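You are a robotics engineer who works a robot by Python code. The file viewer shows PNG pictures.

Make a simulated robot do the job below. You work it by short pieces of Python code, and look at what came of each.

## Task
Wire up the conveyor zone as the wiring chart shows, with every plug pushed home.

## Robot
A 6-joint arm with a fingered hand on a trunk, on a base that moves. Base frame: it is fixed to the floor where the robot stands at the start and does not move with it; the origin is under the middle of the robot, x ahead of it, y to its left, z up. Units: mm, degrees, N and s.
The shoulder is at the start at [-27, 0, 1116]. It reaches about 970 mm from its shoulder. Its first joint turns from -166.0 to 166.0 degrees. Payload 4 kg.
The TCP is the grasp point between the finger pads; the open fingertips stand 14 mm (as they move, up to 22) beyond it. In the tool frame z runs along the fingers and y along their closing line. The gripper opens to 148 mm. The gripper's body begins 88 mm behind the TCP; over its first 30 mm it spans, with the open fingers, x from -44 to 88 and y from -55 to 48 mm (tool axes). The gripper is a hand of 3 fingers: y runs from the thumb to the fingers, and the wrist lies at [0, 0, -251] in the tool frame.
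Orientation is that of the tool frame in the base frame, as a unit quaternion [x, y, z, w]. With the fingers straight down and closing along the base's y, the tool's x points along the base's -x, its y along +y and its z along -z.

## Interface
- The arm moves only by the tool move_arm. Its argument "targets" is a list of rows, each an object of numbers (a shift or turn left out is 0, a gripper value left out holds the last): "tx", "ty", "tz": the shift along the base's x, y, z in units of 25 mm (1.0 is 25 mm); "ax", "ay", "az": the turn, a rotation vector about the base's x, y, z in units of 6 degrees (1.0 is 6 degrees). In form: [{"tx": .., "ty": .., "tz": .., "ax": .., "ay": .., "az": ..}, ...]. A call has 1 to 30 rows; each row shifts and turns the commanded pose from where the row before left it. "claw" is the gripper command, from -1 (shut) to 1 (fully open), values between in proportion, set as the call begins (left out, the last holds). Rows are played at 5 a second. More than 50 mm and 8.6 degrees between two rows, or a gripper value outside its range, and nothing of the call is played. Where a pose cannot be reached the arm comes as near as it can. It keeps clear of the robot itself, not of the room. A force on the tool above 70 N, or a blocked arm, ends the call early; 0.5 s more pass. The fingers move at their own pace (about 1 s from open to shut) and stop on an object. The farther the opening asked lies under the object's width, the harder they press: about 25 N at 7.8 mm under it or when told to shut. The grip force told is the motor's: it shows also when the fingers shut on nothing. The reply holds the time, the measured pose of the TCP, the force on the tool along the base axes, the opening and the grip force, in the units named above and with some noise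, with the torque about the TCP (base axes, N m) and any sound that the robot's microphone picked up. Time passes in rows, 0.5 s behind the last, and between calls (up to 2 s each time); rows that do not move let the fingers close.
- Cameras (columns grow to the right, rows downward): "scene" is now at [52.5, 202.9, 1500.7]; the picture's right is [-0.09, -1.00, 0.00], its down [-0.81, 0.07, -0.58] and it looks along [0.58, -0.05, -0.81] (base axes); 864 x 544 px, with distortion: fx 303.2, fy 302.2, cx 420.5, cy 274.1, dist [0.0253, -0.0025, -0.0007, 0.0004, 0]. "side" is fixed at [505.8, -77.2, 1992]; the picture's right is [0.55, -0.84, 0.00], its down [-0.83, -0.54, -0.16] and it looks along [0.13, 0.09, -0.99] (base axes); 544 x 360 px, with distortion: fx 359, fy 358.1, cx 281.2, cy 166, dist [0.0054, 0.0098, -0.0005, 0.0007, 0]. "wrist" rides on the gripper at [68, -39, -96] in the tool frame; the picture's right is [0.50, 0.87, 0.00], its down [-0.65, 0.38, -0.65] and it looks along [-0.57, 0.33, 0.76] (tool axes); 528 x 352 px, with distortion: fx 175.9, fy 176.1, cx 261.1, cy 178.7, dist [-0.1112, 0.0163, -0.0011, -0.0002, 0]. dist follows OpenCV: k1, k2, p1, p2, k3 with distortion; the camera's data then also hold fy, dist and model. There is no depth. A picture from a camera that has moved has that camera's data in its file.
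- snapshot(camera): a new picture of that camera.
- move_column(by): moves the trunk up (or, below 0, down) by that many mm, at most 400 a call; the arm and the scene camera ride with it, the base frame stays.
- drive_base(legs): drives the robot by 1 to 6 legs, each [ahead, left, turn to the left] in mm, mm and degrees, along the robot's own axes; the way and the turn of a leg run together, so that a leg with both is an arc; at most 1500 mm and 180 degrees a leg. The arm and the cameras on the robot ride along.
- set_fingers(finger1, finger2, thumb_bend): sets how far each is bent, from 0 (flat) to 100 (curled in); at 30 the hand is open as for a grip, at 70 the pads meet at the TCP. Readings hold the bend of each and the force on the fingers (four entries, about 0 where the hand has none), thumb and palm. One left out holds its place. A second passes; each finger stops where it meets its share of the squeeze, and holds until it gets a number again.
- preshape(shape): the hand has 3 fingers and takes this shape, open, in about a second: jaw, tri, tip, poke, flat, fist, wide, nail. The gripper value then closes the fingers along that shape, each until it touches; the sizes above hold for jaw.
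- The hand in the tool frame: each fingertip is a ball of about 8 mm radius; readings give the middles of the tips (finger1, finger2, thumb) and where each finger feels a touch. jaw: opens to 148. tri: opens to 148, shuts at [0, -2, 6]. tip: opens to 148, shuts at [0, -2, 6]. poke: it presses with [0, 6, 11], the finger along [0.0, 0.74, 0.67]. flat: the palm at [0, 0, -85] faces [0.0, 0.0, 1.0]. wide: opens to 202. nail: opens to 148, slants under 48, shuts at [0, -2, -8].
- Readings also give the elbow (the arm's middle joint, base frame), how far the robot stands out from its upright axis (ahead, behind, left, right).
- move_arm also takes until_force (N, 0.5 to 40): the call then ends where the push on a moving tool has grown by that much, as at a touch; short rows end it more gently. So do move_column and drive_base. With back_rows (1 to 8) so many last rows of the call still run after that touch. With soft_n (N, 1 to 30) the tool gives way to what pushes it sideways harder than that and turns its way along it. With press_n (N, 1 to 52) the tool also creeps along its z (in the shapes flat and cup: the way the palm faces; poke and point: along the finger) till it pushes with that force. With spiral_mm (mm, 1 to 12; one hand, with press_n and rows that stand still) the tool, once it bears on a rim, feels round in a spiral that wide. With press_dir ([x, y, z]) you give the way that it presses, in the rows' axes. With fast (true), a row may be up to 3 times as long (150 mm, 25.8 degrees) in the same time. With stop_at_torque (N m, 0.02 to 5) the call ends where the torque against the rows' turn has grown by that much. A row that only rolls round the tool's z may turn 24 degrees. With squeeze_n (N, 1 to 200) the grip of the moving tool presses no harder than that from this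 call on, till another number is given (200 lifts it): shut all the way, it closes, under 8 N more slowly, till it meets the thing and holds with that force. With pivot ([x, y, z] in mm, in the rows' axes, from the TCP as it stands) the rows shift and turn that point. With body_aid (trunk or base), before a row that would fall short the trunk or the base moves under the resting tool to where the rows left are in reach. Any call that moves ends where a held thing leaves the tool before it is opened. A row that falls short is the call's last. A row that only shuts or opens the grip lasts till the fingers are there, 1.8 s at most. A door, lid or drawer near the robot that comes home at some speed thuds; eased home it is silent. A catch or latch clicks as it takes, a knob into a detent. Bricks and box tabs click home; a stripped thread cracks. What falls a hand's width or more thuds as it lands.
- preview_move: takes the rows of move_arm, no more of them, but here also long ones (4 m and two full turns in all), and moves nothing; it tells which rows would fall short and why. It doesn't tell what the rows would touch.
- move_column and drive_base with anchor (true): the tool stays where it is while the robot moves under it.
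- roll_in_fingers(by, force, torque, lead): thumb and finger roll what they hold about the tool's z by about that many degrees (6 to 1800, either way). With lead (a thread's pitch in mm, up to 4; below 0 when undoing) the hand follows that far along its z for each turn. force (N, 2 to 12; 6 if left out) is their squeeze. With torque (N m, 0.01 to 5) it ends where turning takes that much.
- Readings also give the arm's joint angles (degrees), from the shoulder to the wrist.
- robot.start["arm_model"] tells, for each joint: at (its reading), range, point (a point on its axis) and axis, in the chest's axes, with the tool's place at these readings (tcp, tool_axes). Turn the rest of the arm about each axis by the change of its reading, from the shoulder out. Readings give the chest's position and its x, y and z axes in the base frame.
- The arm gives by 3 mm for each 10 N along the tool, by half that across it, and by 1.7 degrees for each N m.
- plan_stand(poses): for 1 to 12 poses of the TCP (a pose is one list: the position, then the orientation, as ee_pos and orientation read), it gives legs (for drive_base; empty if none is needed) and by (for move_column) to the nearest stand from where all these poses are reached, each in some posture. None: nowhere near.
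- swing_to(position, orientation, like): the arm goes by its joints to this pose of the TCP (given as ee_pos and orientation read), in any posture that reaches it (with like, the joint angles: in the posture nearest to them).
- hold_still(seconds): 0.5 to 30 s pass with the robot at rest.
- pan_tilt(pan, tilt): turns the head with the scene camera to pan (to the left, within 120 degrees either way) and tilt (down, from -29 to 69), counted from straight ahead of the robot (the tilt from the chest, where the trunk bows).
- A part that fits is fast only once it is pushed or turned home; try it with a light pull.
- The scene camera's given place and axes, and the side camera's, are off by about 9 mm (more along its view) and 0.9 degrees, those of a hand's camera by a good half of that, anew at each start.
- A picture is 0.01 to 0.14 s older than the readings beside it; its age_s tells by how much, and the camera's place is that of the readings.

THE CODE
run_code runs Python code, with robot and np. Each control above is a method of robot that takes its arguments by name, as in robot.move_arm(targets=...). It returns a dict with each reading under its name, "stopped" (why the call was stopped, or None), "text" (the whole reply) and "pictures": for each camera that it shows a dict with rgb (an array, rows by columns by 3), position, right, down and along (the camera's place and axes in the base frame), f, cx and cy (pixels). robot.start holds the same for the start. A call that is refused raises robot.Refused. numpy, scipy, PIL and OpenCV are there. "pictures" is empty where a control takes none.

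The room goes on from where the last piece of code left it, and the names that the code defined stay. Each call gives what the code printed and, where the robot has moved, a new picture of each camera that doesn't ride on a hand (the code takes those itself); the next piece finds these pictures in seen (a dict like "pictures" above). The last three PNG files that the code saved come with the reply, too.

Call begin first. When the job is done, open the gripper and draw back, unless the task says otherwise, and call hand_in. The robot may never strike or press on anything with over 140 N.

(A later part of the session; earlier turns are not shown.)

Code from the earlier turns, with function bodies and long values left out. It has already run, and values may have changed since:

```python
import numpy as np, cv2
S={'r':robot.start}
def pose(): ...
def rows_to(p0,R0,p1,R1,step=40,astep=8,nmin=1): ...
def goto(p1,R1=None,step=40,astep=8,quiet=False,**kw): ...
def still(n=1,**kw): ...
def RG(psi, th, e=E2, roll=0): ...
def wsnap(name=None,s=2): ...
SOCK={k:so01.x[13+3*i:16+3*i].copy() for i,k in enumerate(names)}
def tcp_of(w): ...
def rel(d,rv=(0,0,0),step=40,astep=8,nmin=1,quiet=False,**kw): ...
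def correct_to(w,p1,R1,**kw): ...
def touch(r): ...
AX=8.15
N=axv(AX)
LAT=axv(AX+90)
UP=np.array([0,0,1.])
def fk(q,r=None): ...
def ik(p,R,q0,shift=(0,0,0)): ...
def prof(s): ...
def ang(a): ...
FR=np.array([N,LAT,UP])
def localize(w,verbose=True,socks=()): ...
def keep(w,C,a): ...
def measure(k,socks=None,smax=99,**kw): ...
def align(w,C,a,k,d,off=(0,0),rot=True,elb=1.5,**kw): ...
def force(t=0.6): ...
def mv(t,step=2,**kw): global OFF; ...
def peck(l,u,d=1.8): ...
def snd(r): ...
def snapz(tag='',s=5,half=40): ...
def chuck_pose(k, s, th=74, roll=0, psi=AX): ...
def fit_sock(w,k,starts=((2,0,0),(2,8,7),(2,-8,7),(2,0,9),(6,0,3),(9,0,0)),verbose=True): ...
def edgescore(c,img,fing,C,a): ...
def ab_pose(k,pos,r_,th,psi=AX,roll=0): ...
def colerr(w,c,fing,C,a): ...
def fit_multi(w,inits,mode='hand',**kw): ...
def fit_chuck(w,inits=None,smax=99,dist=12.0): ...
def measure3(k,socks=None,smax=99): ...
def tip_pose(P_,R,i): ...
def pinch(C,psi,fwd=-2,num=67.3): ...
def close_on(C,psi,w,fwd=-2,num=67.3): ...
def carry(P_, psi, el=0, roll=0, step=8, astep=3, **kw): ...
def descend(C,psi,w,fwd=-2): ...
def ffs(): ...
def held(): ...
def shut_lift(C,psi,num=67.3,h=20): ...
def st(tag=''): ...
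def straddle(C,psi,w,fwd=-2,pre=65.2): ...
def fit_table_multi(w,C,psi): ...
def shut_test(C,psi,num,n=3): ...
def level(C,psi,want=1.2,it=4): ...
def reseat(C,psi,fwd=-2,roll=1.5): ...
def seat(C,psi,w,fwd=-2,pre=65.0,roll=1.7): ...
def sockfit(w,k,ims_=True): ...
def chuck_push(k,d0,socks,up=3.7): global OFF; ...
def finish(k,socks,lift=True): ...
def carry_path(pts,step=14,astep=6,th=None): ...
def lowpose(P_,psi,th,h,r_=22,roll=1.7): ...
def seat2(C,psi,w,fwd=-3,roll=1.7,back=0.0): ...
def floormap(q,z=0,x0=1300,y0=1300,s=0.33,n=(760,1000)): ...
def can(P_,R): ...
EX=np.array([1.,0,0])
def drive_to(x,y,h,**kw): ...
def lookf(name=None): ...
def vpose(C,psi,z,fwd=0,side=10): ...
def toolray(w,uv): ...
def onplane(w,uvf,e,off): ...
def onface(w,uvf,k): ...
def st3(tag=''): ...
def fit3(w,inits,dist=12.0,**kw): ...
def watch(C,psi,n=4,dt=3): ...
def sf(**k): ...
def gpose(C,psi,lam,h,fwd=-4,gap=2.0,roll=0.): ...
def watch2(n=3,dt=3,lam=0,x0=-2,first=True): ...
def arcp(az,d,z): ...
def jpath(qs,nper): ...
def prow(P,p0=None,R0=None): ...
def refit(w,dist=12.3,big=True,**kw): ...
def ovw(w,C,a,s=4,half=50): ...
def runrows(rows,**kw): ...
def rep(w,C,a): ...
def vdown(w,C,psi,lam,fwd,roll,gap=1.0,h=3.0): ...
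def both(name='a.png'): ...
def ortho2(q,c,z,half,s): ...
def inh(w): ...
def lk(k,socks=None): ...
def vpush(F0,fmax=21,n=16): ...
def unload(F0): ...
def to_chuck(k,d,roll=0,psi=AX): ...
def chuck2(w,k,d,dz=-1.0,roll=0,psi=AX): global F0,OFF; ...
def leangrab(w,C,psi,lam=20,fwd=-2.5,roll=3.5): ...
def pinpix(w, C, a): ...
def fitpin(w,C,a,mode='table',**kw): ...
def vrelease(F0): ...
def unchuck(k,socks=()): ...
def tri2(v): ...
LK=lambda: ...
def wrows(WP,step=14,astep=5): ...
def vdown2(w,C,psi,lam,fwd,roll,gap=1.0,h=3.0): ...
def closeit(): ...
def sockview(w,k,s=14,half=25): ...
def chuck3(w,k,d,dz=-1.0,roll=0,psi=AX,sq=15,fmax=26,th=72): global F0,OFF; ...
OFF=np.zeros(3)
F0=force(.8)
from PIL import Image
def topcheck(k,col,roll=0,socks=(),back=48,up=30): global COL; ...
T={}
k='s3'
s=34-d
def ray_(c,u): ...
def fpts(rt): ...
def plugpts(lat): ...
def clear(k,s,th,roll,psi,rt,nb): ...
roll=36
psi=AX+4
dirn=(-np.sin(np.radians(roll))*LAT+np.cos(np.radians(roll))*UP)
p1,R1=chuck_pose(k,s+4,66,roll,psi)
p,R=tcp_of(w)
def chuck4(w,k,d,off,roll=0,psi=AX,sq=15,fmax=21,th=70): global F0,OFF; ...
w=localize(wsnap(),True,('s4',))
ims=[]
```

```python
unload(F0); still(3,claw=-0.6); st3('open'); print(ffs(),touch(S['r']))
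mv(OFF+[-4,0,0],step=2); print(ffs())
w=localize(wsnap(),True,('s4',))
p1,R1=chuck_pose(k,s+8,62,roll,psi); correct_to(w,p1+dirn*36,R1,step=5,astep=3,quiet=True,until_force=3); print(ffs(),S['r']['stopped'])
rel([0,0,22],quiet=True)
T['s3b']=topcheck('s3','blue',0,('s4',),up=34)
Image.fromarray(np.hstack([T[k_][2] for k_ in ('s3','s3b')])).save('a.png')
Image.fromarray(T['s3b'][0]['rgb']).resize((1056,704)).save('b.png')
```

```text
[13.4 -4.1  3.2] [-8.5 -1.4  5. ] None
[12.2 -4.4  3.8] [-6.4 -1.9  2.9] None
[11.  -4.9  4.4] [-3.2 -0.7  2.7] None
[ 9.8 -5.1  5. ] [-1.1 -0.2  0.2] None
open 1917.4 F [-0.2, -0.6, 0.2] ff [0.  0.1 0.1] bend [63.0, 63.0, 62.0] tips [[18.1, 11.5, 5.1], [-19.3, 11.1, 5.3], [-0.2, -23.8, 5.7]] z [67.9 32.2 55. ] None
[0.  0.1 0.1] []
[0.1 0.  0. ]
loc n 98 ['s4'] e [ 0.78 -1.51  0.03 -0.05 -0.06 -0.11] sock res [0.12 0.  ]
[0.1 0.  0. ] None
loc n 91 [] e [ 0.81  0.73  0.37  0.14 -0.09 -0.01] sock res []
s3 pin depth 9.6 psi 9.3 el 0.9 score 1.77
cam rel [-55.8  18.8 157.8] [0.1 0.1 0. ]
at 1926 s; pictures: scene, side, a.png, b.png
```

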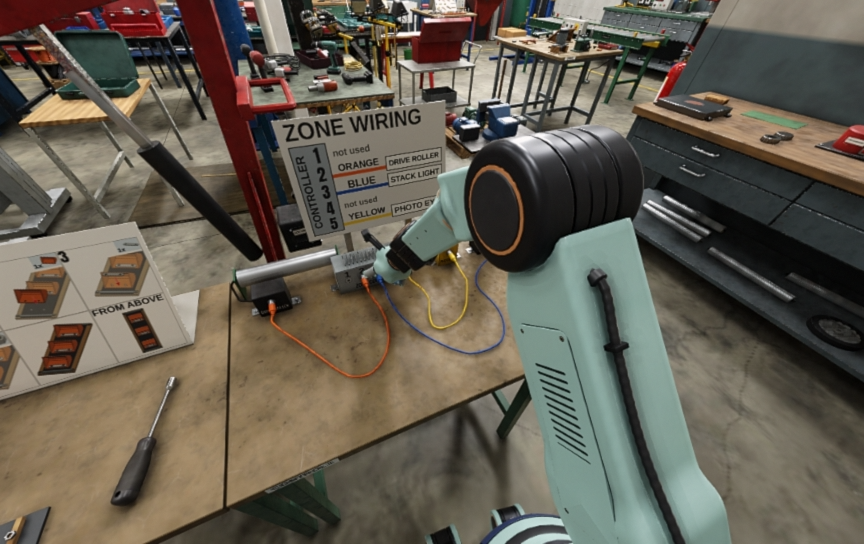

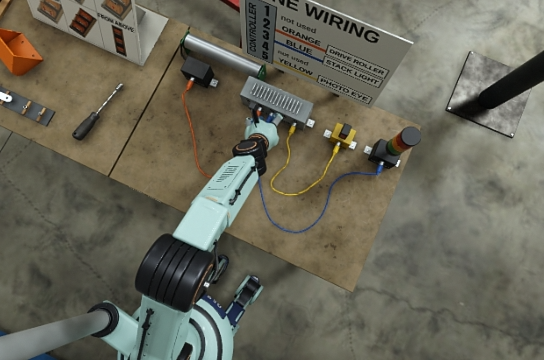

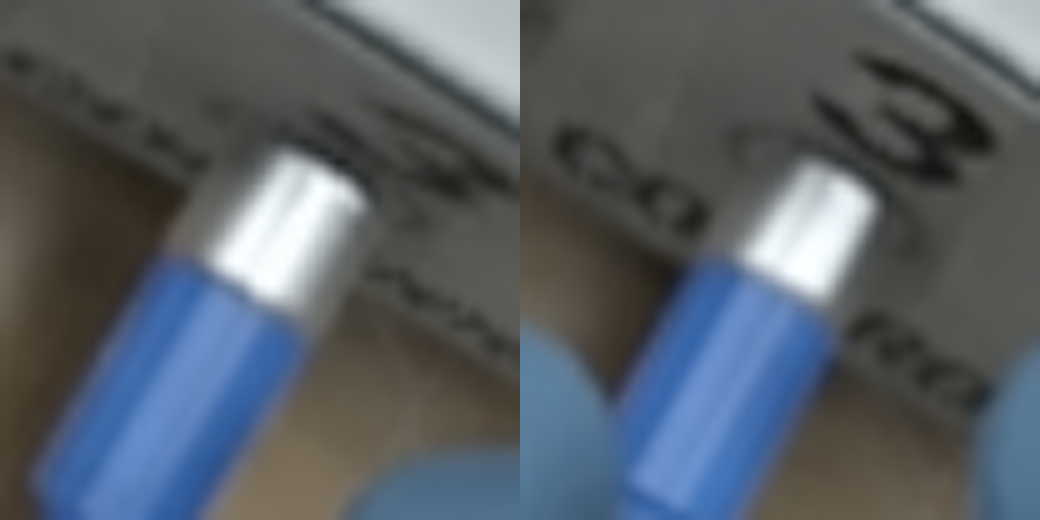

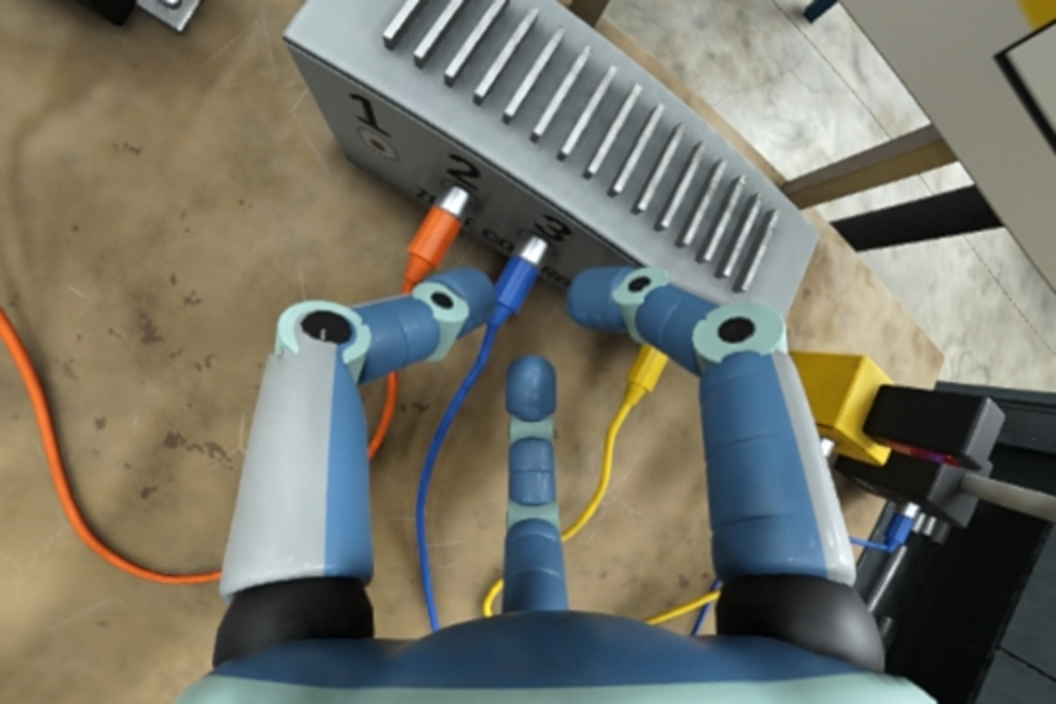

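```python
print(S['r']['text']); print(pose()[0]-(SOCK['s3']-N*48+[0,0,34]), np.degrees((pose()[1]*RG(AX,22,EX,0).inv()).as_rotvec()))
print([ (j['range']) for j in robot.start['arm_model']['joints']] if 'joints' in robot.start['arm_model'] else robot.start['arm_model'])
```

```text
time_s: 1925.8
ee_pos: [737.9, 124.6, 950.4]
orientation: [0.941, 0.1, 0.314, -0.075]
contact_force: [-0.6, 0.3, 0.4]
mean force: [-0.15, -0.03, 0.23]
torque: [-0.01, 0.03, -0.01]
gripper_width: 30.9
gripper_force: 0.0
shape: tri
bend: [62.0, 63.0, 61.0]
finger forces: [0.0, 0.1, 0.1, 0.1, 0.1, 0.0]
fingertips: [[18.8, 10.8, 6.0], [-18.8, 11.1, 6.0], [-0.2, -23.8, 5.7]]
joint angles: [-9.5, 29.6, 0.0, 102.4, 60.4, 5.7, 28.4]
elbow: [343.0, 26.2, 1391.3]
trunk travel left (down, up): [-266.0, 51.0]
robot x, y, heading: [117.9, -4.6, 0.3]
stands out: [659.0, 284.0, 352.0, 260.0]
chest position: [60.0, -10.7, 1120.6]
chest axes: [[0.99, 0.0036, -0.141], [-0.0036, 1.0, 0.0], [0.141, 0.0005, 0.99]]
head pan, tilt: [-15.0, 44.9]
[ 6.2  -9.23  5.37] [  7.31 -14.32   4.86]
{'at': [53.08, 2.28, 0.0, 91.79, 6.55, 81.09, -143.83], 'range': [[-164.0, 164.0], [-84.0, 118.0], [0.0, 0.0], [2.0, 147.0], [-164.0, 164.0], [-115.0, 115.0], [-172.0, 172.0]], 'point': [[30.0, 0.0, -167.5], [30.0, 0.0, 0.0], [32.7, -3.6, 112.2], [61.8, -42.3, 372.6], [129.7, -132.6, 402.6], [270.5, -320.0, 385.9], [280.4, -320.0, 316.6]], 'axis': [[0.0, 0.0, -1.0], [0.7994, 0.6008, 0.0], [0.0, 0.0, 0.0], [0.7994, 0.6008, 0.0], [0.5992, -0.7974, -0.0711], [0.7991, 0.5904, 0.1138], [0.1411, 0.0, -0.99]], 'slides': [False, False, False, False, False, False, False], 'tcp': [305.9, -320.1, 137.8], 'tool_axes': [[-0.99, -0.0002, -0.1411], [-0.0001, 1.0, -0.0001], [0.1411, 0.0, -0.99]]}
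at 1926 s; pictures: none, as the robot has not moved
```

```python
p,R=pose(); goto(p-N*10+[0,0,25],R,step=10,quiet=True)
goto(SOCK['s3']-N*55+[0,0,60],RG(AX,22,EX,0),step=6,astep=3,quiet=True); still(2); print(S['r']['joint angles'],np.degrees((pose()[1]*RG(AX,22,EX,0).inv()).as_rotvec()).round(1))
for k_,col,socks in (('s3','blue',('s4',)),('s2','orange',('s1',)),('s5','yellow',('s4',))):
    T[k_+'c']=topcheck(k_,col,0,socks,back=30,up=45)
Image.fromarray(np.hstack([T[k_+'c'][2] for k_ in ('s2','s3','s5')])).save('a.png')
Image.fromarray(T['s3c'][0]['rgb']).resize((1056,704)).save('b.png')
```

```text
[-13.8, 30.2, 0.0, 90.2, -8.1, 29.7, 101.7] [ 0.1 -0.3 -0.1]
loc n 63 [] e [-0.41 -1.62 -0.67 -0.07 -0.01  0.02] sock res []
s3 pin depth 9.7 psi 8.8 el 1.1 score 1.83
cam rel [ -6.8  39.  160.2] [0.  0.  0.1]
loc n 88 ['s1'] e [-1.18 -0.54 -0.54  0.01 -0.27 -0.05] sock res [-1.29  1.18]
s2 pin depth 9.4 psi 8.2 el -0.7 score 1.78
cam rel [ -7.7  37.4 159.2] [0.  0.  0.1]
loc n 2 [] e [-0.94 -0.04 -0.1  -0.05  0.01 -0.  ] sock res []
s5 pin depth 10.1 psi 7.5 el -1.4 score 1.75
cam rel [ -8.4  39.3 160.5] [0.  0.1 0. ]
at 1941 s; pictures: scene, side, a.png, b.png
```

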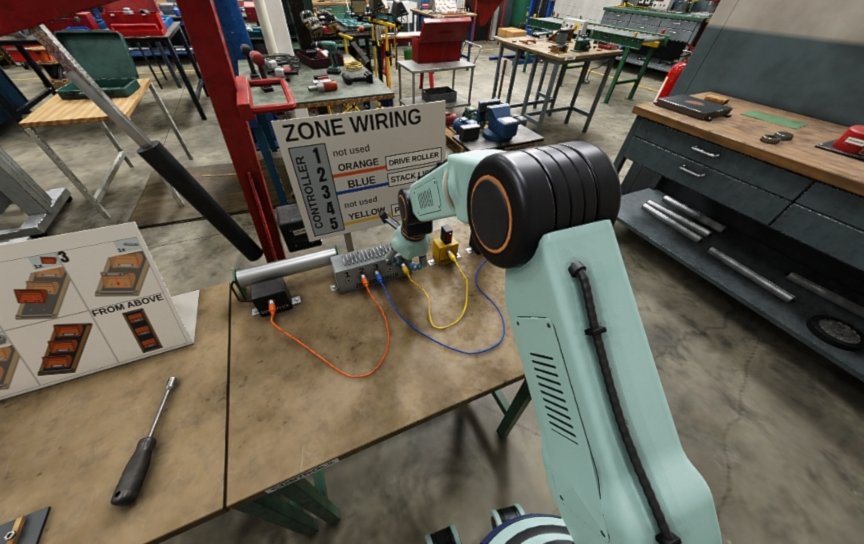

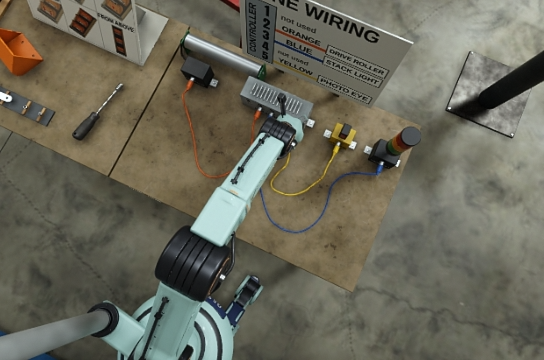

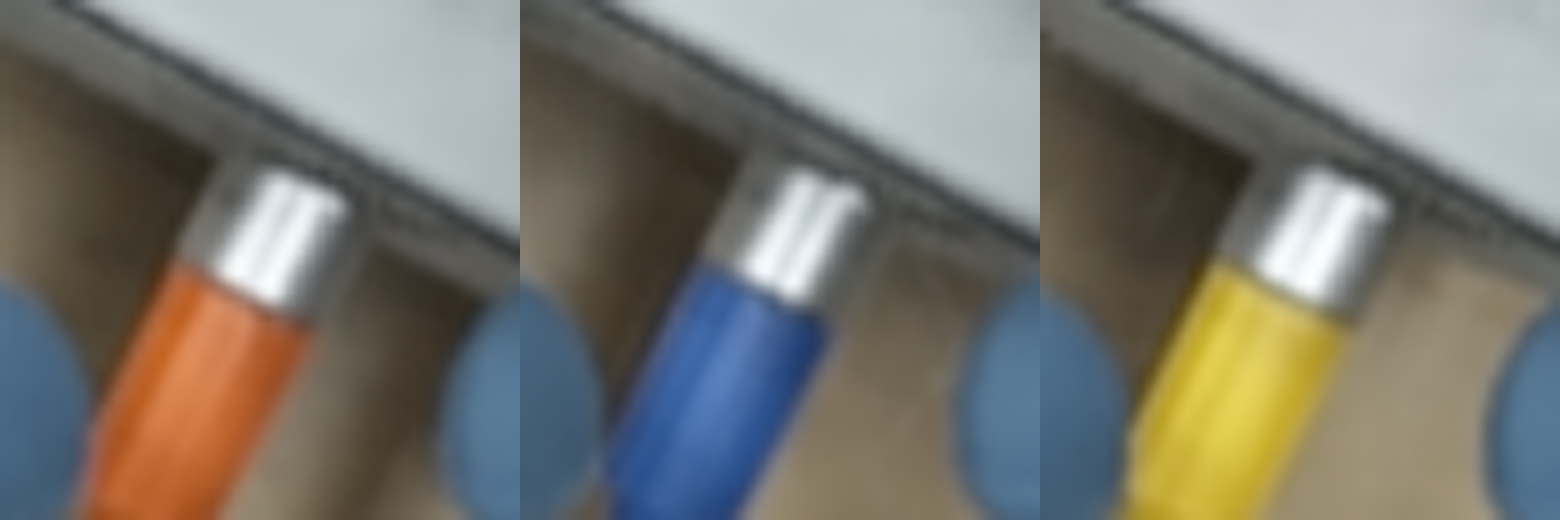

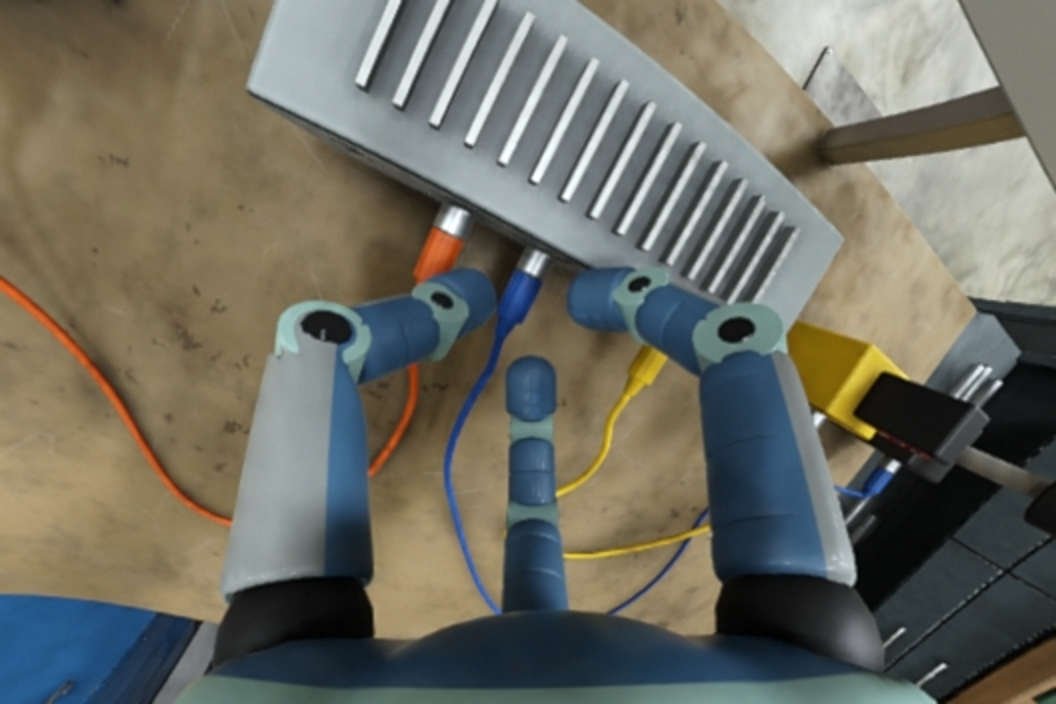

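```python
for th in (70,):
  for roll in (-40,-36,-30,-22,22,30,36):
    for dps in (0,-4,-8):
        print(th,roll,dps,clear('s2',25,th,roll,AX+dps,15.5,(-40,)),clear('s2',25,th,roll,AX+dps,21,(-40,)))
p,R=pose()
p1,R1=chuck_pose('s2',31,62,-36,AX-4); p2,R2=chuck_pose('s2',12,70,-36,AX-4)
pa=SOCK['s2']-N*60+[0,0,70]
rows=rows_to(p,R,pa,R,60,20)+rows_to(pa,R,p1+[0,20,40],R1,60,12)+rows_to(p1+[0,20,40],R1,p2,R2,30,8)
print(len(rows)); print(robot.preview_move(targets=rows)['text'])
```

```text
70 -40 0 (array([5.8]), np.float64(8.2), np.float64(20.0)) (array([2.1]), np.float64(5.2), np.float64(20.0))
70 -40 -4 (array([7.1]), np.float64(8.2), np.float64(22.8)) (array([3.2]), np.float64(5.2), np.float64(22.8))
70 -40 -8 (array([8.2]), np.float64(8.2), np.float64(25.8)) (array([4.2]), np.float64(5.2), np.float64(25.8))
70 -36 0 (array([4.7]), np.float64(10.2), np.float64(20.0)) (array([1.]), np.float64(7.3), np.float64(20.0))
70 -36 -4 (array([6.3]), np.float64(10.2), np.float64(22.6)) (array([2.3]), np.float64(7.3), np.float64(22.6))
70 -36 -8 (array([7.6]), np.float64(10.2), np.float64(25.5)) (array([3.5]), np.float64(7.3), np.float64(25.5))
70 -30 0 (array([2.7]), np.float64(13.5), np.float64(20.0)) (array([-0.8]), np.float64(10.7), np.float64(20.0))
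70 -30 -4 (array([4.6]), np.float64(13.5), np.float64(22.3)) (array([1.2]), np.float64(10.7), np.float64(22.3))
70 -30 -8 (array([6.8]), np.float64(13.5), np.float64(24.9)) (array([2.7]), np.float64(10.7), np.float64(24.9))
70 -22 0 (array([-1.1]), np.float64(18.3), np.float64(20.0)) (array([-4.1]), np.float64(15.8), np.float64(20.0))
70 -22 -4 (array([1.1]), np.float64(18.3), np.float64(21.8)) (array([-2.]), np.float64(15.8), np.float64(21.8))
70 -22 -8 (array([3.6]), np.float64(18.3), np.float64(24.1)) (array([0.3]), np.float64(15.8), np.float64(24.1))
70 22 0 (array([-8.7]), np.float64(18.3), np.float64(20.0)) (array([-10.4]), np.float64(15.8), np.float64(20.0))
70 22 -4 (array([-5.3]), np.float64(18.3), np.float64(18.9)) (array([-6.6]), np.float64(15.8), np.float64(18.9))
70 22 -8 (array([-1.]), np.float64(18.3), np.float64(18.5)) (array([-2.6]), np.float64(15.8), np.float64(18.5))
70 30 0 (array([-7.9]), np.float64(13.5), np.float64(20.0)) (array([-8.8]), np.float64(10.7), np.float64(20.0))
70 30 -4 (array([-3.1]), np.float64(13.5), np.float64(18.3)) (array([-4.3]), np.float64(10.7), np.float64(18.3))
70 30 -8 (array([1.9]), np.float64(13.5), np.float64(17.4)) (array([0.6]), np.float64(10.7), np.float64(17.4))
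70 36 0 (array([-6.1]), np.float64(10.2), np.float64(20.0)) (array([-7.2]), np.float64(7.3), np.float64(20.0))
70 36 -4 (array([-0.7]), np.float64(10.2), np.float64(17.9)) (array([-1.8]), np.float64(7.3), np.float64(17.9))
70 36 -8 (array([4.]), np.float64(10.2), np.float64(16.6)) (array([3.1]), np.float64(7.3), np.float64(16.6))
11
would fall short: row 10, 11 (row 10: joint 6 at its end (1 is at the shoulder); short by 23.0 mm and 4.0 degrees; another posture of the arm reaches the last pose; with body_aid the robot looks for a place from which the rows are in reach)
fingertips at the last pose, as now bent (base frame): [[770.0, 191.0, 927.0], [761.0, 157.0, 913.0], [758.0, 188.0, 890.0]]
at 1941 s; pictures: scene, side
```

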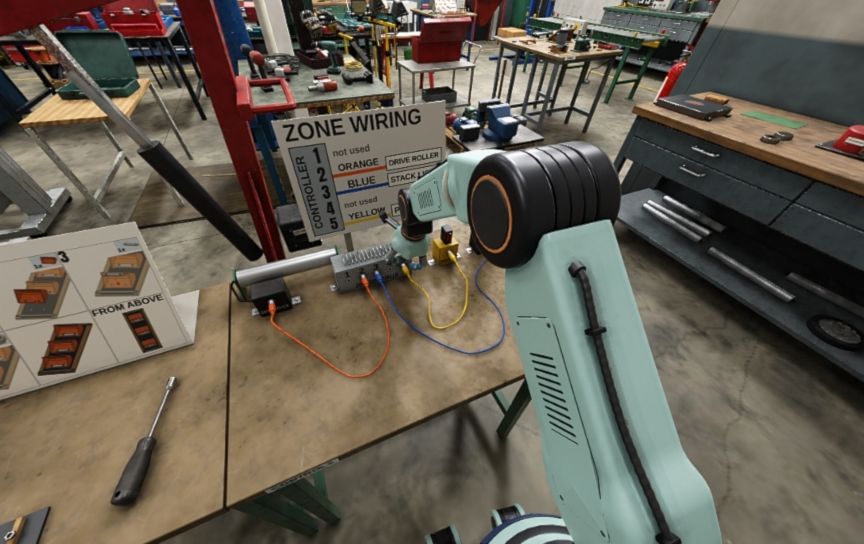

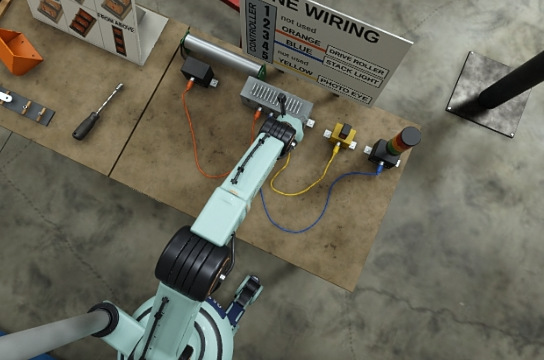

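```python
COL='orange';k='s2';roll=36;psi=AX-9;d=9.5;s=34-d
rel(-N*25+[0,0,10],quiet=True)
p1,R1=chuck_pose(k,s+12,55,26,AX); goto(p1+[0,0,52],R1,step=8,astep=4,quiet=True,claw=-0.57); still(2); print(ffs(),S['r']['stopped'],S['r']['joint angles'],np.degrees((pose()[1]*R1.inv()).as_rotvec()).round(1))
w=localize(wsnap(),True,('s1',))
dirn2=(-np.sin(np.radians(25))*LAT+np.cos(np.radians(25))*UP)
p1,R1=chuck_pose(k,s+6,64,roll,psi); correct_to(w,p1+dirn2*40,R1,step=5,astep=3,quiet=True,until_force=3); still(2); print(ffs(),S['r']['stopped'],S['r']['joint angles'],np.degrees((pose()[1]*R1.inv()).as_rotvec()).round(1))
w=localize(wsnap(),True,('s1',))
Image.fromarray(w['rgb']).resize((1056,704)).save('b.png')
```

```text
[0.  0.1 0.1] None [-8.3, 27.3, 0.0, 104.1, 65.0, 5.3, 19.5] [-6.3 19.3 -8.6]
loc n 49 ['s1'] e [ 0.4  -0.27 -0.93 -0.05 -0.06 -0.05] sock res [ 0.04 -0.06]
[0. 0. 0.] None [-8.3, 27.3, 0.0, 104.3, 72.0, 5.2, 12.6] [-13.5  27.3   6.4]
loc n 51 ['s1'] e [-0.03 -0.54 -0.28 -0.01 -0.02 -0.06] sock res [0.03 0.06]
at 1946 s; pictures: scene, side, b.png
```

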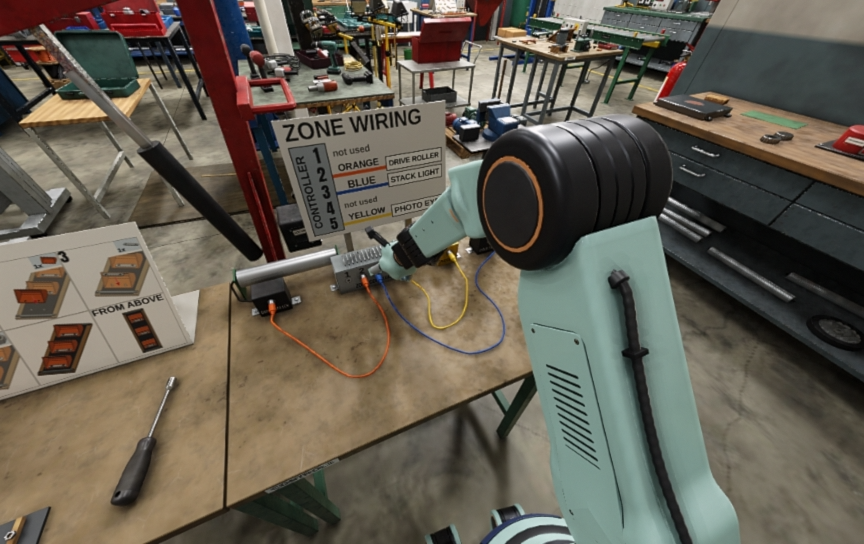

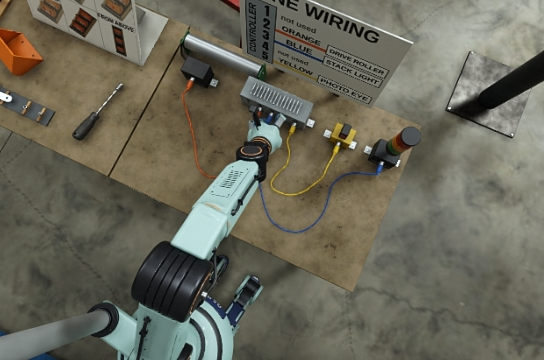

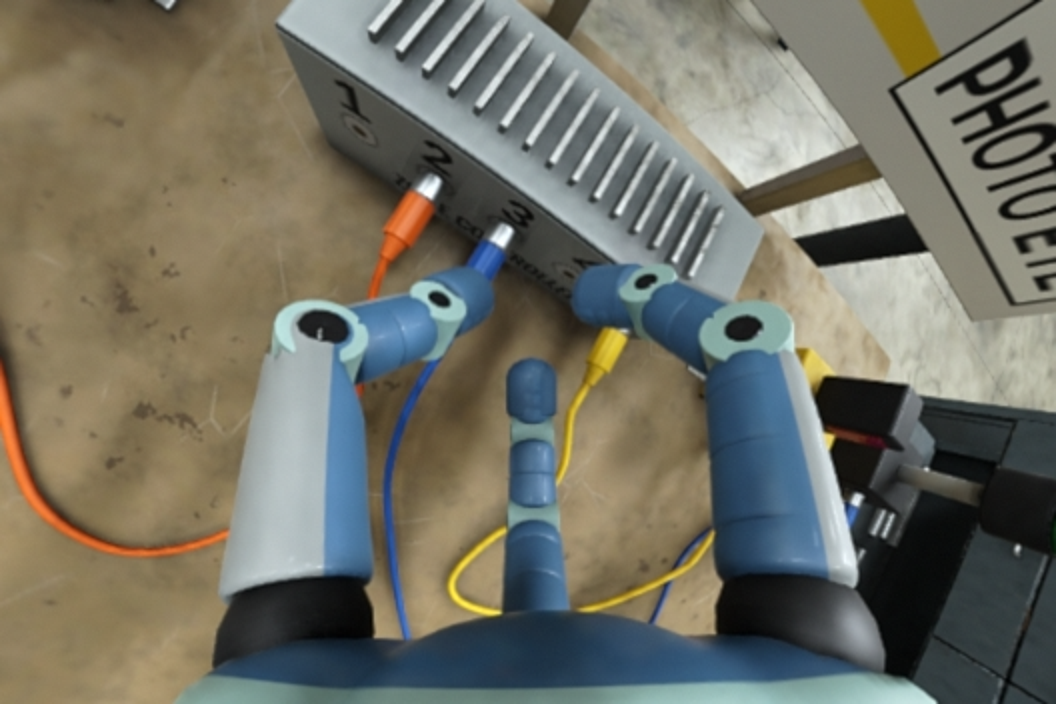

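```python
q0=S['r']['joint angles']; p,R=pose(); sh=p-fk(q0)[0]; print(q0,sh,(FR@(p-SOCK['s2'])).round(1))
p1,R1=chuck_pose(k,s+12,58,roll,psi); p1=p1+[0,0,70]-N*10
p2,R2=chuck_pose(k,s-8,70,roll,psi)
for seed in ([-10,35,0,110,0,-40,90],[-10,35,0,110,150,40,-60],[-10,35,0,110,-150,40,-120]):
    print(ik(p1,R1,seed,sh),ik(p2,R2,seed,sh))
```

```text
[-8.3, 27.3, 0.0, 104.3, 72.0, 5.2, 12.6] [-0.67  1.55 -0.37] [-47.9 -62.5  55.5]
(array([-13.99,  29.53,   0.  , 118.43,  -6.01, -40.37, 101.15]), np.float64(9.614882335125995e-13)) (array([-17.27,  46.09,   0.  , 111.44,   7.57, -59.6 ,  93.23]), np.float64(9.637620526411191e-11))
(array([-13.99,  29.52,   0.  , 118.43, 173.96,  40.37, -78.83]), np.float64(8.633420462762321e-12)) (array([-17.27,  46.08,   0.  , 111.44, 187.56,  59.6 , -86.76]), np.float64(2.4965866429647524e-13))
(array([ -13.99,   29.52,    0.  ,  118.43, -186.04,   40.37,  -78.83]), np.float64(2.342128420317595e-13)) (array([ -17.27,   46.08,    0.  ,  111.44, -172.44,   59.6 ,  -86.76]), np.float64(1.7871561122443723e-12))
at 1946 s; pictures: none, as the robot has not moved
```

```python
qt,_=ik(p1,R1,[-10,35,0,110,0,-40,90],sh)
qs=[q0,[-9,20,0,104,55,18,32],[-11,19,0,106,0,18,92],[-12,20,0,114,0,-20,95],list(qt)]
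P=jpath(qs,[5,10,8,7])
print(np.array([FR@(pp-SOCK['s2']) for pp,_ in P]).round(0)[::2].T)
rows=prow(P); print(len(rows)); print(robot.preview_move(targets=rows[:30])['text'])
```

```text
[[ -49.  -55.  -67.  -77.  -86.  -93.  -98. -101.  -82.  -65.  -52.  -41.
   -41.  -44.  -48.]
 [ -51.  -31.  -14.  -19.  -27.  -36.  -46.  -56.  -53.  -49.  -46.  -43.
   -32.  -20.   -8.]
 [  70.   98.  123.  114.  107.  101.   97.   95.  100.  109.  121.  137.
   117.   99.   81.]]
30
every row is in reach
fingertips at the last pose, as now bent (base frame): [[742.0, 161.0, 997.0], [723.0, 163.0, 960.0], [723.0, 196.0, 984.0]]
at 1946 s; pictures: scene, side
```

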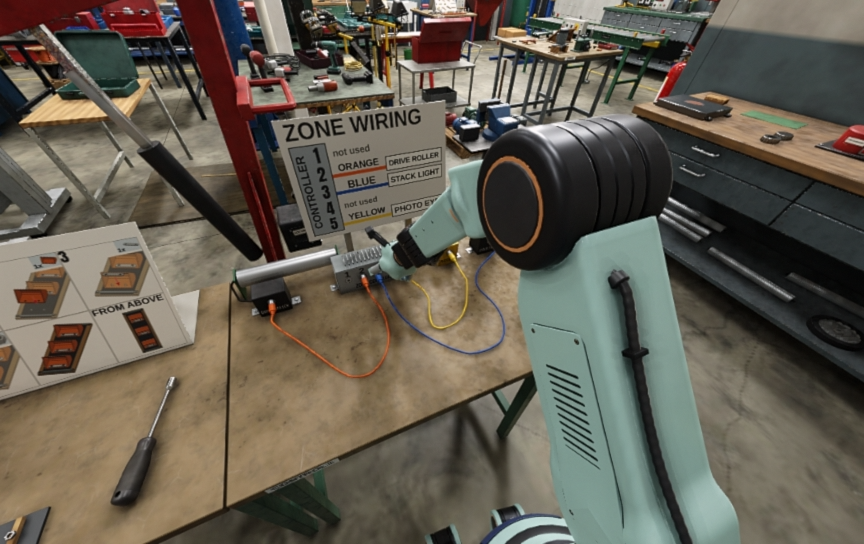

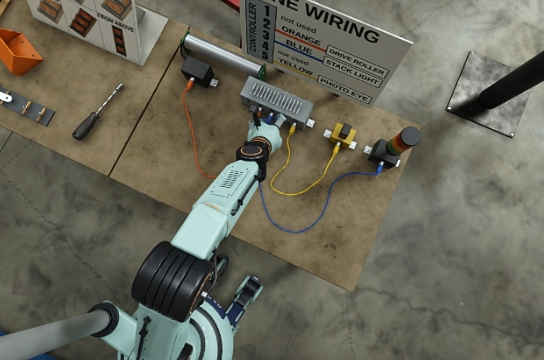

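```python
r=runrows(rows); still(2); print(ffs(),r['stopped'],S['r']['joint angles'],(pose()[0]-p1).round(1),np.degrees((pose()[1]*R1.inv()).as_rotvec()).round(1))
w=localize(wsnap(),True,('s1',))
Image.fromarray(w['rgb']).resize((1056,704)).save('b.png')
```

```text
[0. 0. 0.] None [-14.1, 29.6, 0.0, 118.6, -5.6, -40.6, 100.9] [-0.3 -1.4 -0.3] [-0.  -0.  -0.2]
loc n 13 [] e [ 0.77 -0.72 -0.51 -0.   -0.43 -0.01] sock res []
at 1953 s; pictures: scene, side, b.png
```

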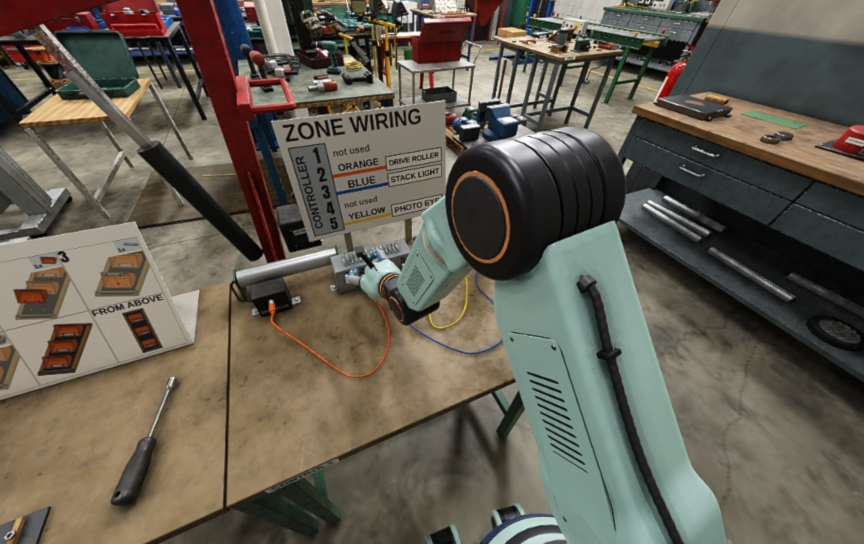

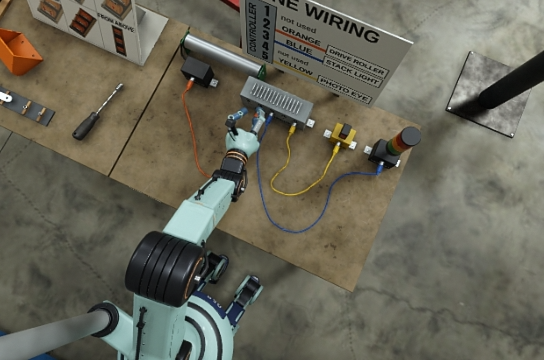

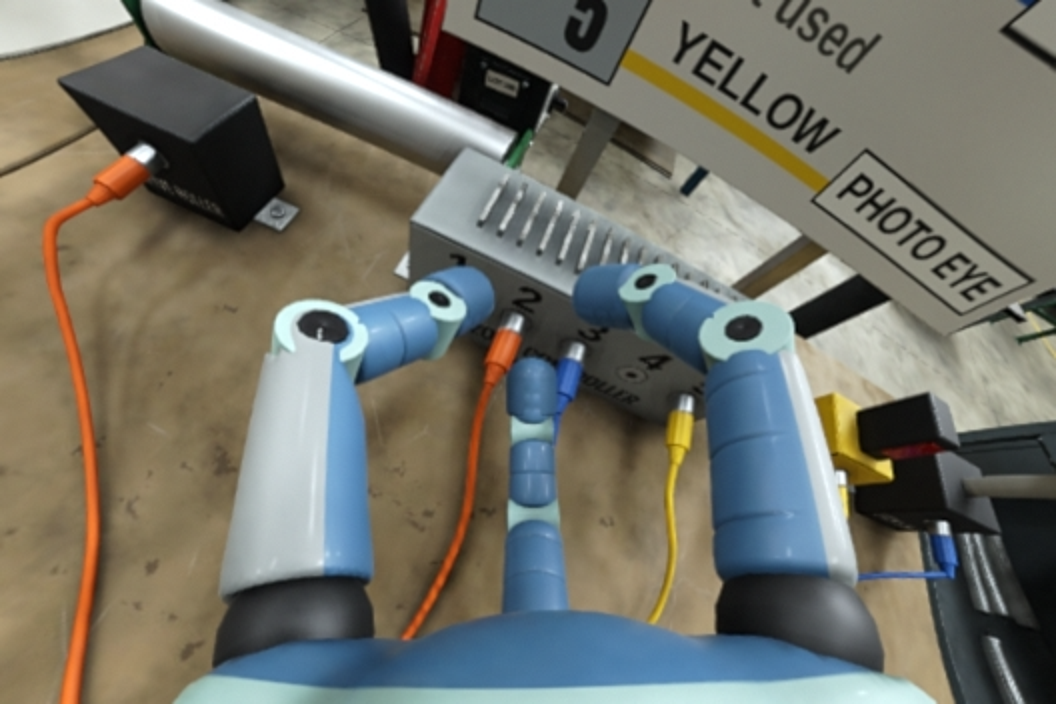

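```python
p1,R1=chuck_pose(k,48,64,roll,psi); goto(p1+[0,0,36]-LAT*3,R1,step=8,astep=4,quiet=True,claw=-0.58); still(1)
w=localize(wsnap(),True,('s1',))
p1,R1=chuck_pose(k,48,67,roll,psi); correct_to(w,p1+[0,0,0]-LAT*2.5,R1,step=5,astep=3,quiet=True,until_force=2.5); print(ffs(),S['r']['stopped'],touch(S['r'])); still(1)
w=localize(wsnap(),True,('s1',)); p,R=tcp_of(w); print((FR@(p-SOCK[k])).round(1))
Image.fromarray(w['rgb']).resize((1056,704)).save('b.png')
```

```text
loc n 118 ['s1'] e [ 0.18 -0.28 -0.59 -0.01  0.   -0.  ] sock res [0.02 0.04]
[0.  0.  0.1] None []
loc n 139 ['s1'] e [ 1.53 -0.2   0.65 -0.01 -0.01 -0.03] sock res [0.04 0.04]
[-52.9  -2.4   1.8]
at 1958 s; pictures: scene, side, b.png
```

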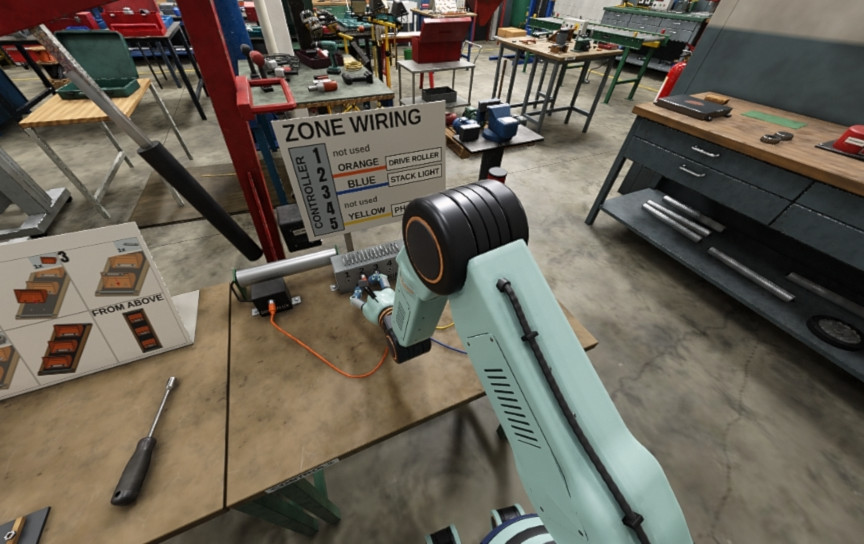

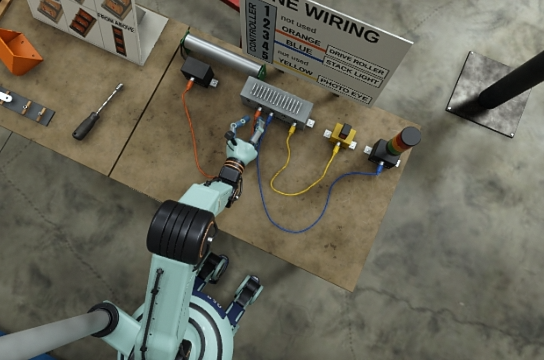

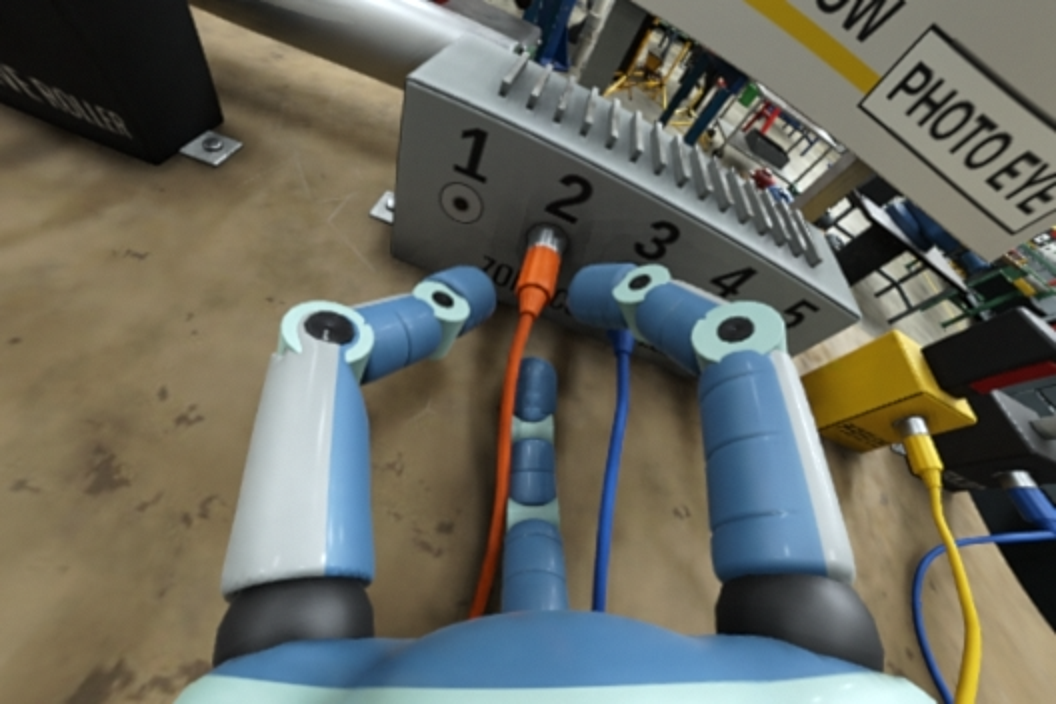

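```python
p1,R1=chuck_pose(k,29,70,roll,psi); correct_to(w,p1-dirn*1.0,R1,step=4,astep=3,quiet=True,until_force=2.5); print(ffs(),S['r']['stopped'],touch(S['r'])); still(1)
w=localize(wsnap(),True,('s1',)); p,R=tcp_of(w); print((FR@(p-SOCK[k])).round(1))
if ffs().max()<1:
    print(chuck4(w,k,8.5,-dirn*1.0,roll,psi,fmax=20))
w=localize(wsnap(),True,('s1',)); ims=[]; C,a,d_,sc_=sockfit(w,k)
Image.fromarray(ims[-1].astype(np.uint8)).save('a.png')
Image.fromarray(w['rgb']).resize((1056,704)).save('b.png')
```

```text
[0.  0.  0.1] None []
loc n 90 ['s1'] e [-0.16 -0.09 -0.42 -0.02  0.04  0.05] sock res [0.04 0.04]
[-33.9  -0.5   0.2]
F0 [-0.4 -0.4 -0.2] [0.  0.  0.1] []
closed [0.6 0.3 1.4] [12.   9.6 10.5] [[11.1, 7.4, 6.2], [-11.1, 6.0, 7.0], [-0.5, -12.9, 5.6]] ['touch: [[7.0, 4.1, 6.9], [-6.1, 4.2, 5.7], [0.1, -5.8, 6.4]]']
[2.  0.1 0.4] [-3.6 -0.3  1.1] [16.7 13.3 15.3] None
[ 4.  -0.   0.8] [-6.2 -0.2  0.8] [17.5 14.  15.5] None
[ 6.  -0.1  1. ] [-10.7  -0.1   1.6] [18.2 14.2 16.7] None
[ 7.3 -0.1  1.5] [-12.7   1.    0.2] [17.9 14.7 17.5] None
[8.6 0.2 1.5] [-15.7  -0.3   0.5] [18.9 15.4 17.5] None
[9.9 0.1 1.7] [-17.8  -0.9   0.2] [19.7 15.7 17.4] None
[11.2 -0.2  1.7] [-20.3   0.7   0.2] [19.8 16.  18.5] None
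True
loc n 108 ['s1'] e [0.19 0.14 0.34 0.05 0.07 0.04] sock res [0.08 0.02]
s2 pin depth 9.4 psi 9.4 el 1.0 score 2.20
at 1973 s; pictures: scene, side, a.png, b.png
```

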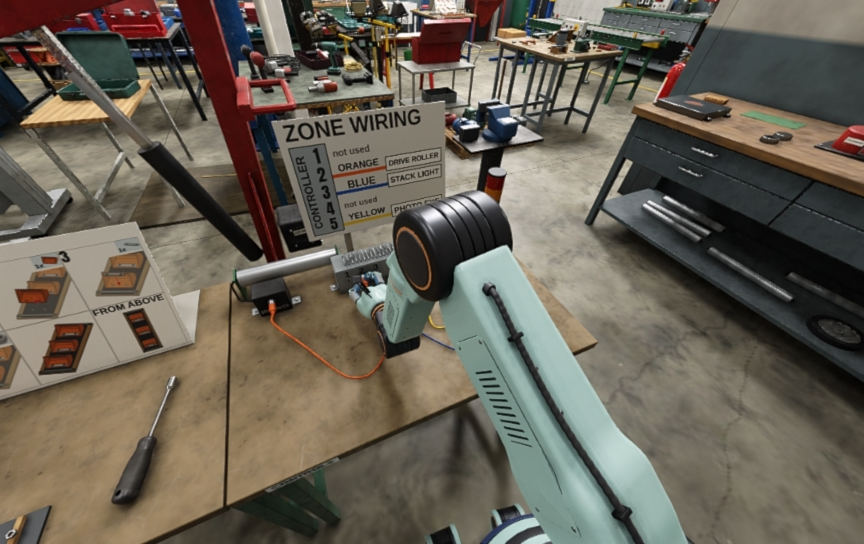

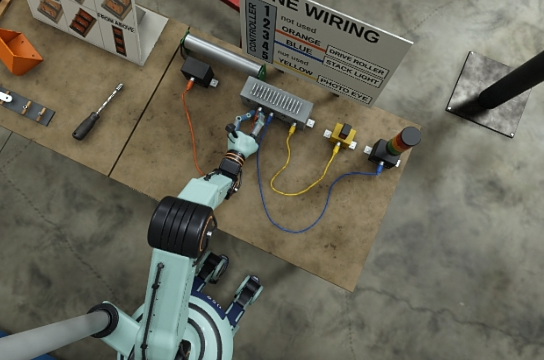

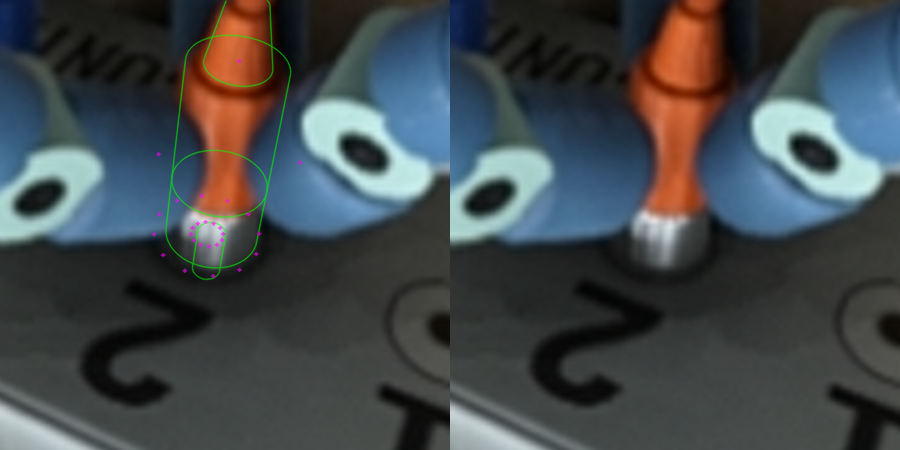

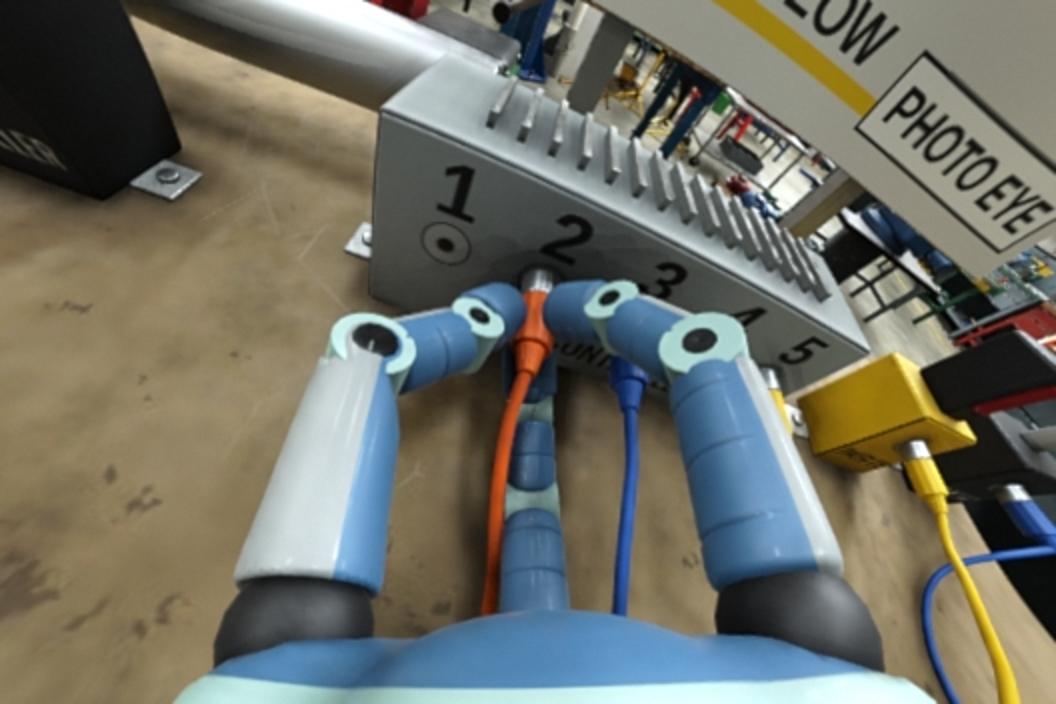

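```python
unload(F0); still(3,claw=-0.58); st3('open'); print(ffs(),touch(S['r']))
w=localize(wsnap(),True,('s1',))
p1,R1=chuck_pose(k,28,70,roll,psi); correct_to(w,p1-dirn*1.0,R1,step=2,astep=2,quiet=True); print(ffs())
w=localize(wsnap(),True,('s1',))
p1,R1=chuck_pose(k,48,67,roll,psi); correct_to(w,p1-LAT*2.5,R1,step=4,astep=3,quiet=True,until_force=2.5); print(ffs(),S['r']['stopped'])
p1,R1=chuck_pose(k,48,62,roll,psi); goto(p1+[0,0,40]-LAT*4,R1,step=5,astep=3,quiet=True,until_force=2.5); print(ffs(),S['r']['stopped'])
w=localize(wsnap(),True,('s1',))
Image.fromarray(w['rgb']).resize((1056,704)).save('b.png')
```

```text
[ 8.2 -0.2  1.9] [-14.1  -0.8  -0.1] None
[ 5.2 -0.4  1.8] [-8.6  1.2 -0.8] None
[ 4.  -0.1  1.6] [-6.8  0.7 -0.5] None
[2.8 0.1 1.5] [-4.2  0.5 -1. ] None
[1.6 0.2 1.2] [-2.4 -0.8  0.4] None
open 1979.5 F [-0.4, -0.5, 0.7] ff [0.  0.1 0. ] bend [62.0, 62.0, 61.0] tips [[19.8, 11.7, 5.9], [-20.9, 12.4, 6.5], [-0.4, -24.2, 5.6]] z [66.  27.  51.4] None
[0.  0.1 0. ] []
loc n 88 ['s1'] e [-0.58  0.35 -0.48 -0.02  0.04  0.01] sock res [0.   0.07]
[0.  0.  0.1]
loc n 94 ['s1'] e [ 0.82  1.08  0.19 -0.02  0.   -0.01] sock res [0.06 0.04]
[0. 0. 0.] None
[0. 0. 0.] None
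loc n 105 ['s1'] e [ 0.21 -0.1  -0.63  0.02 -0.04 -0.06] sock res [0.09 0.08]
at 1986 s; pictures: scene, side, b.png
```

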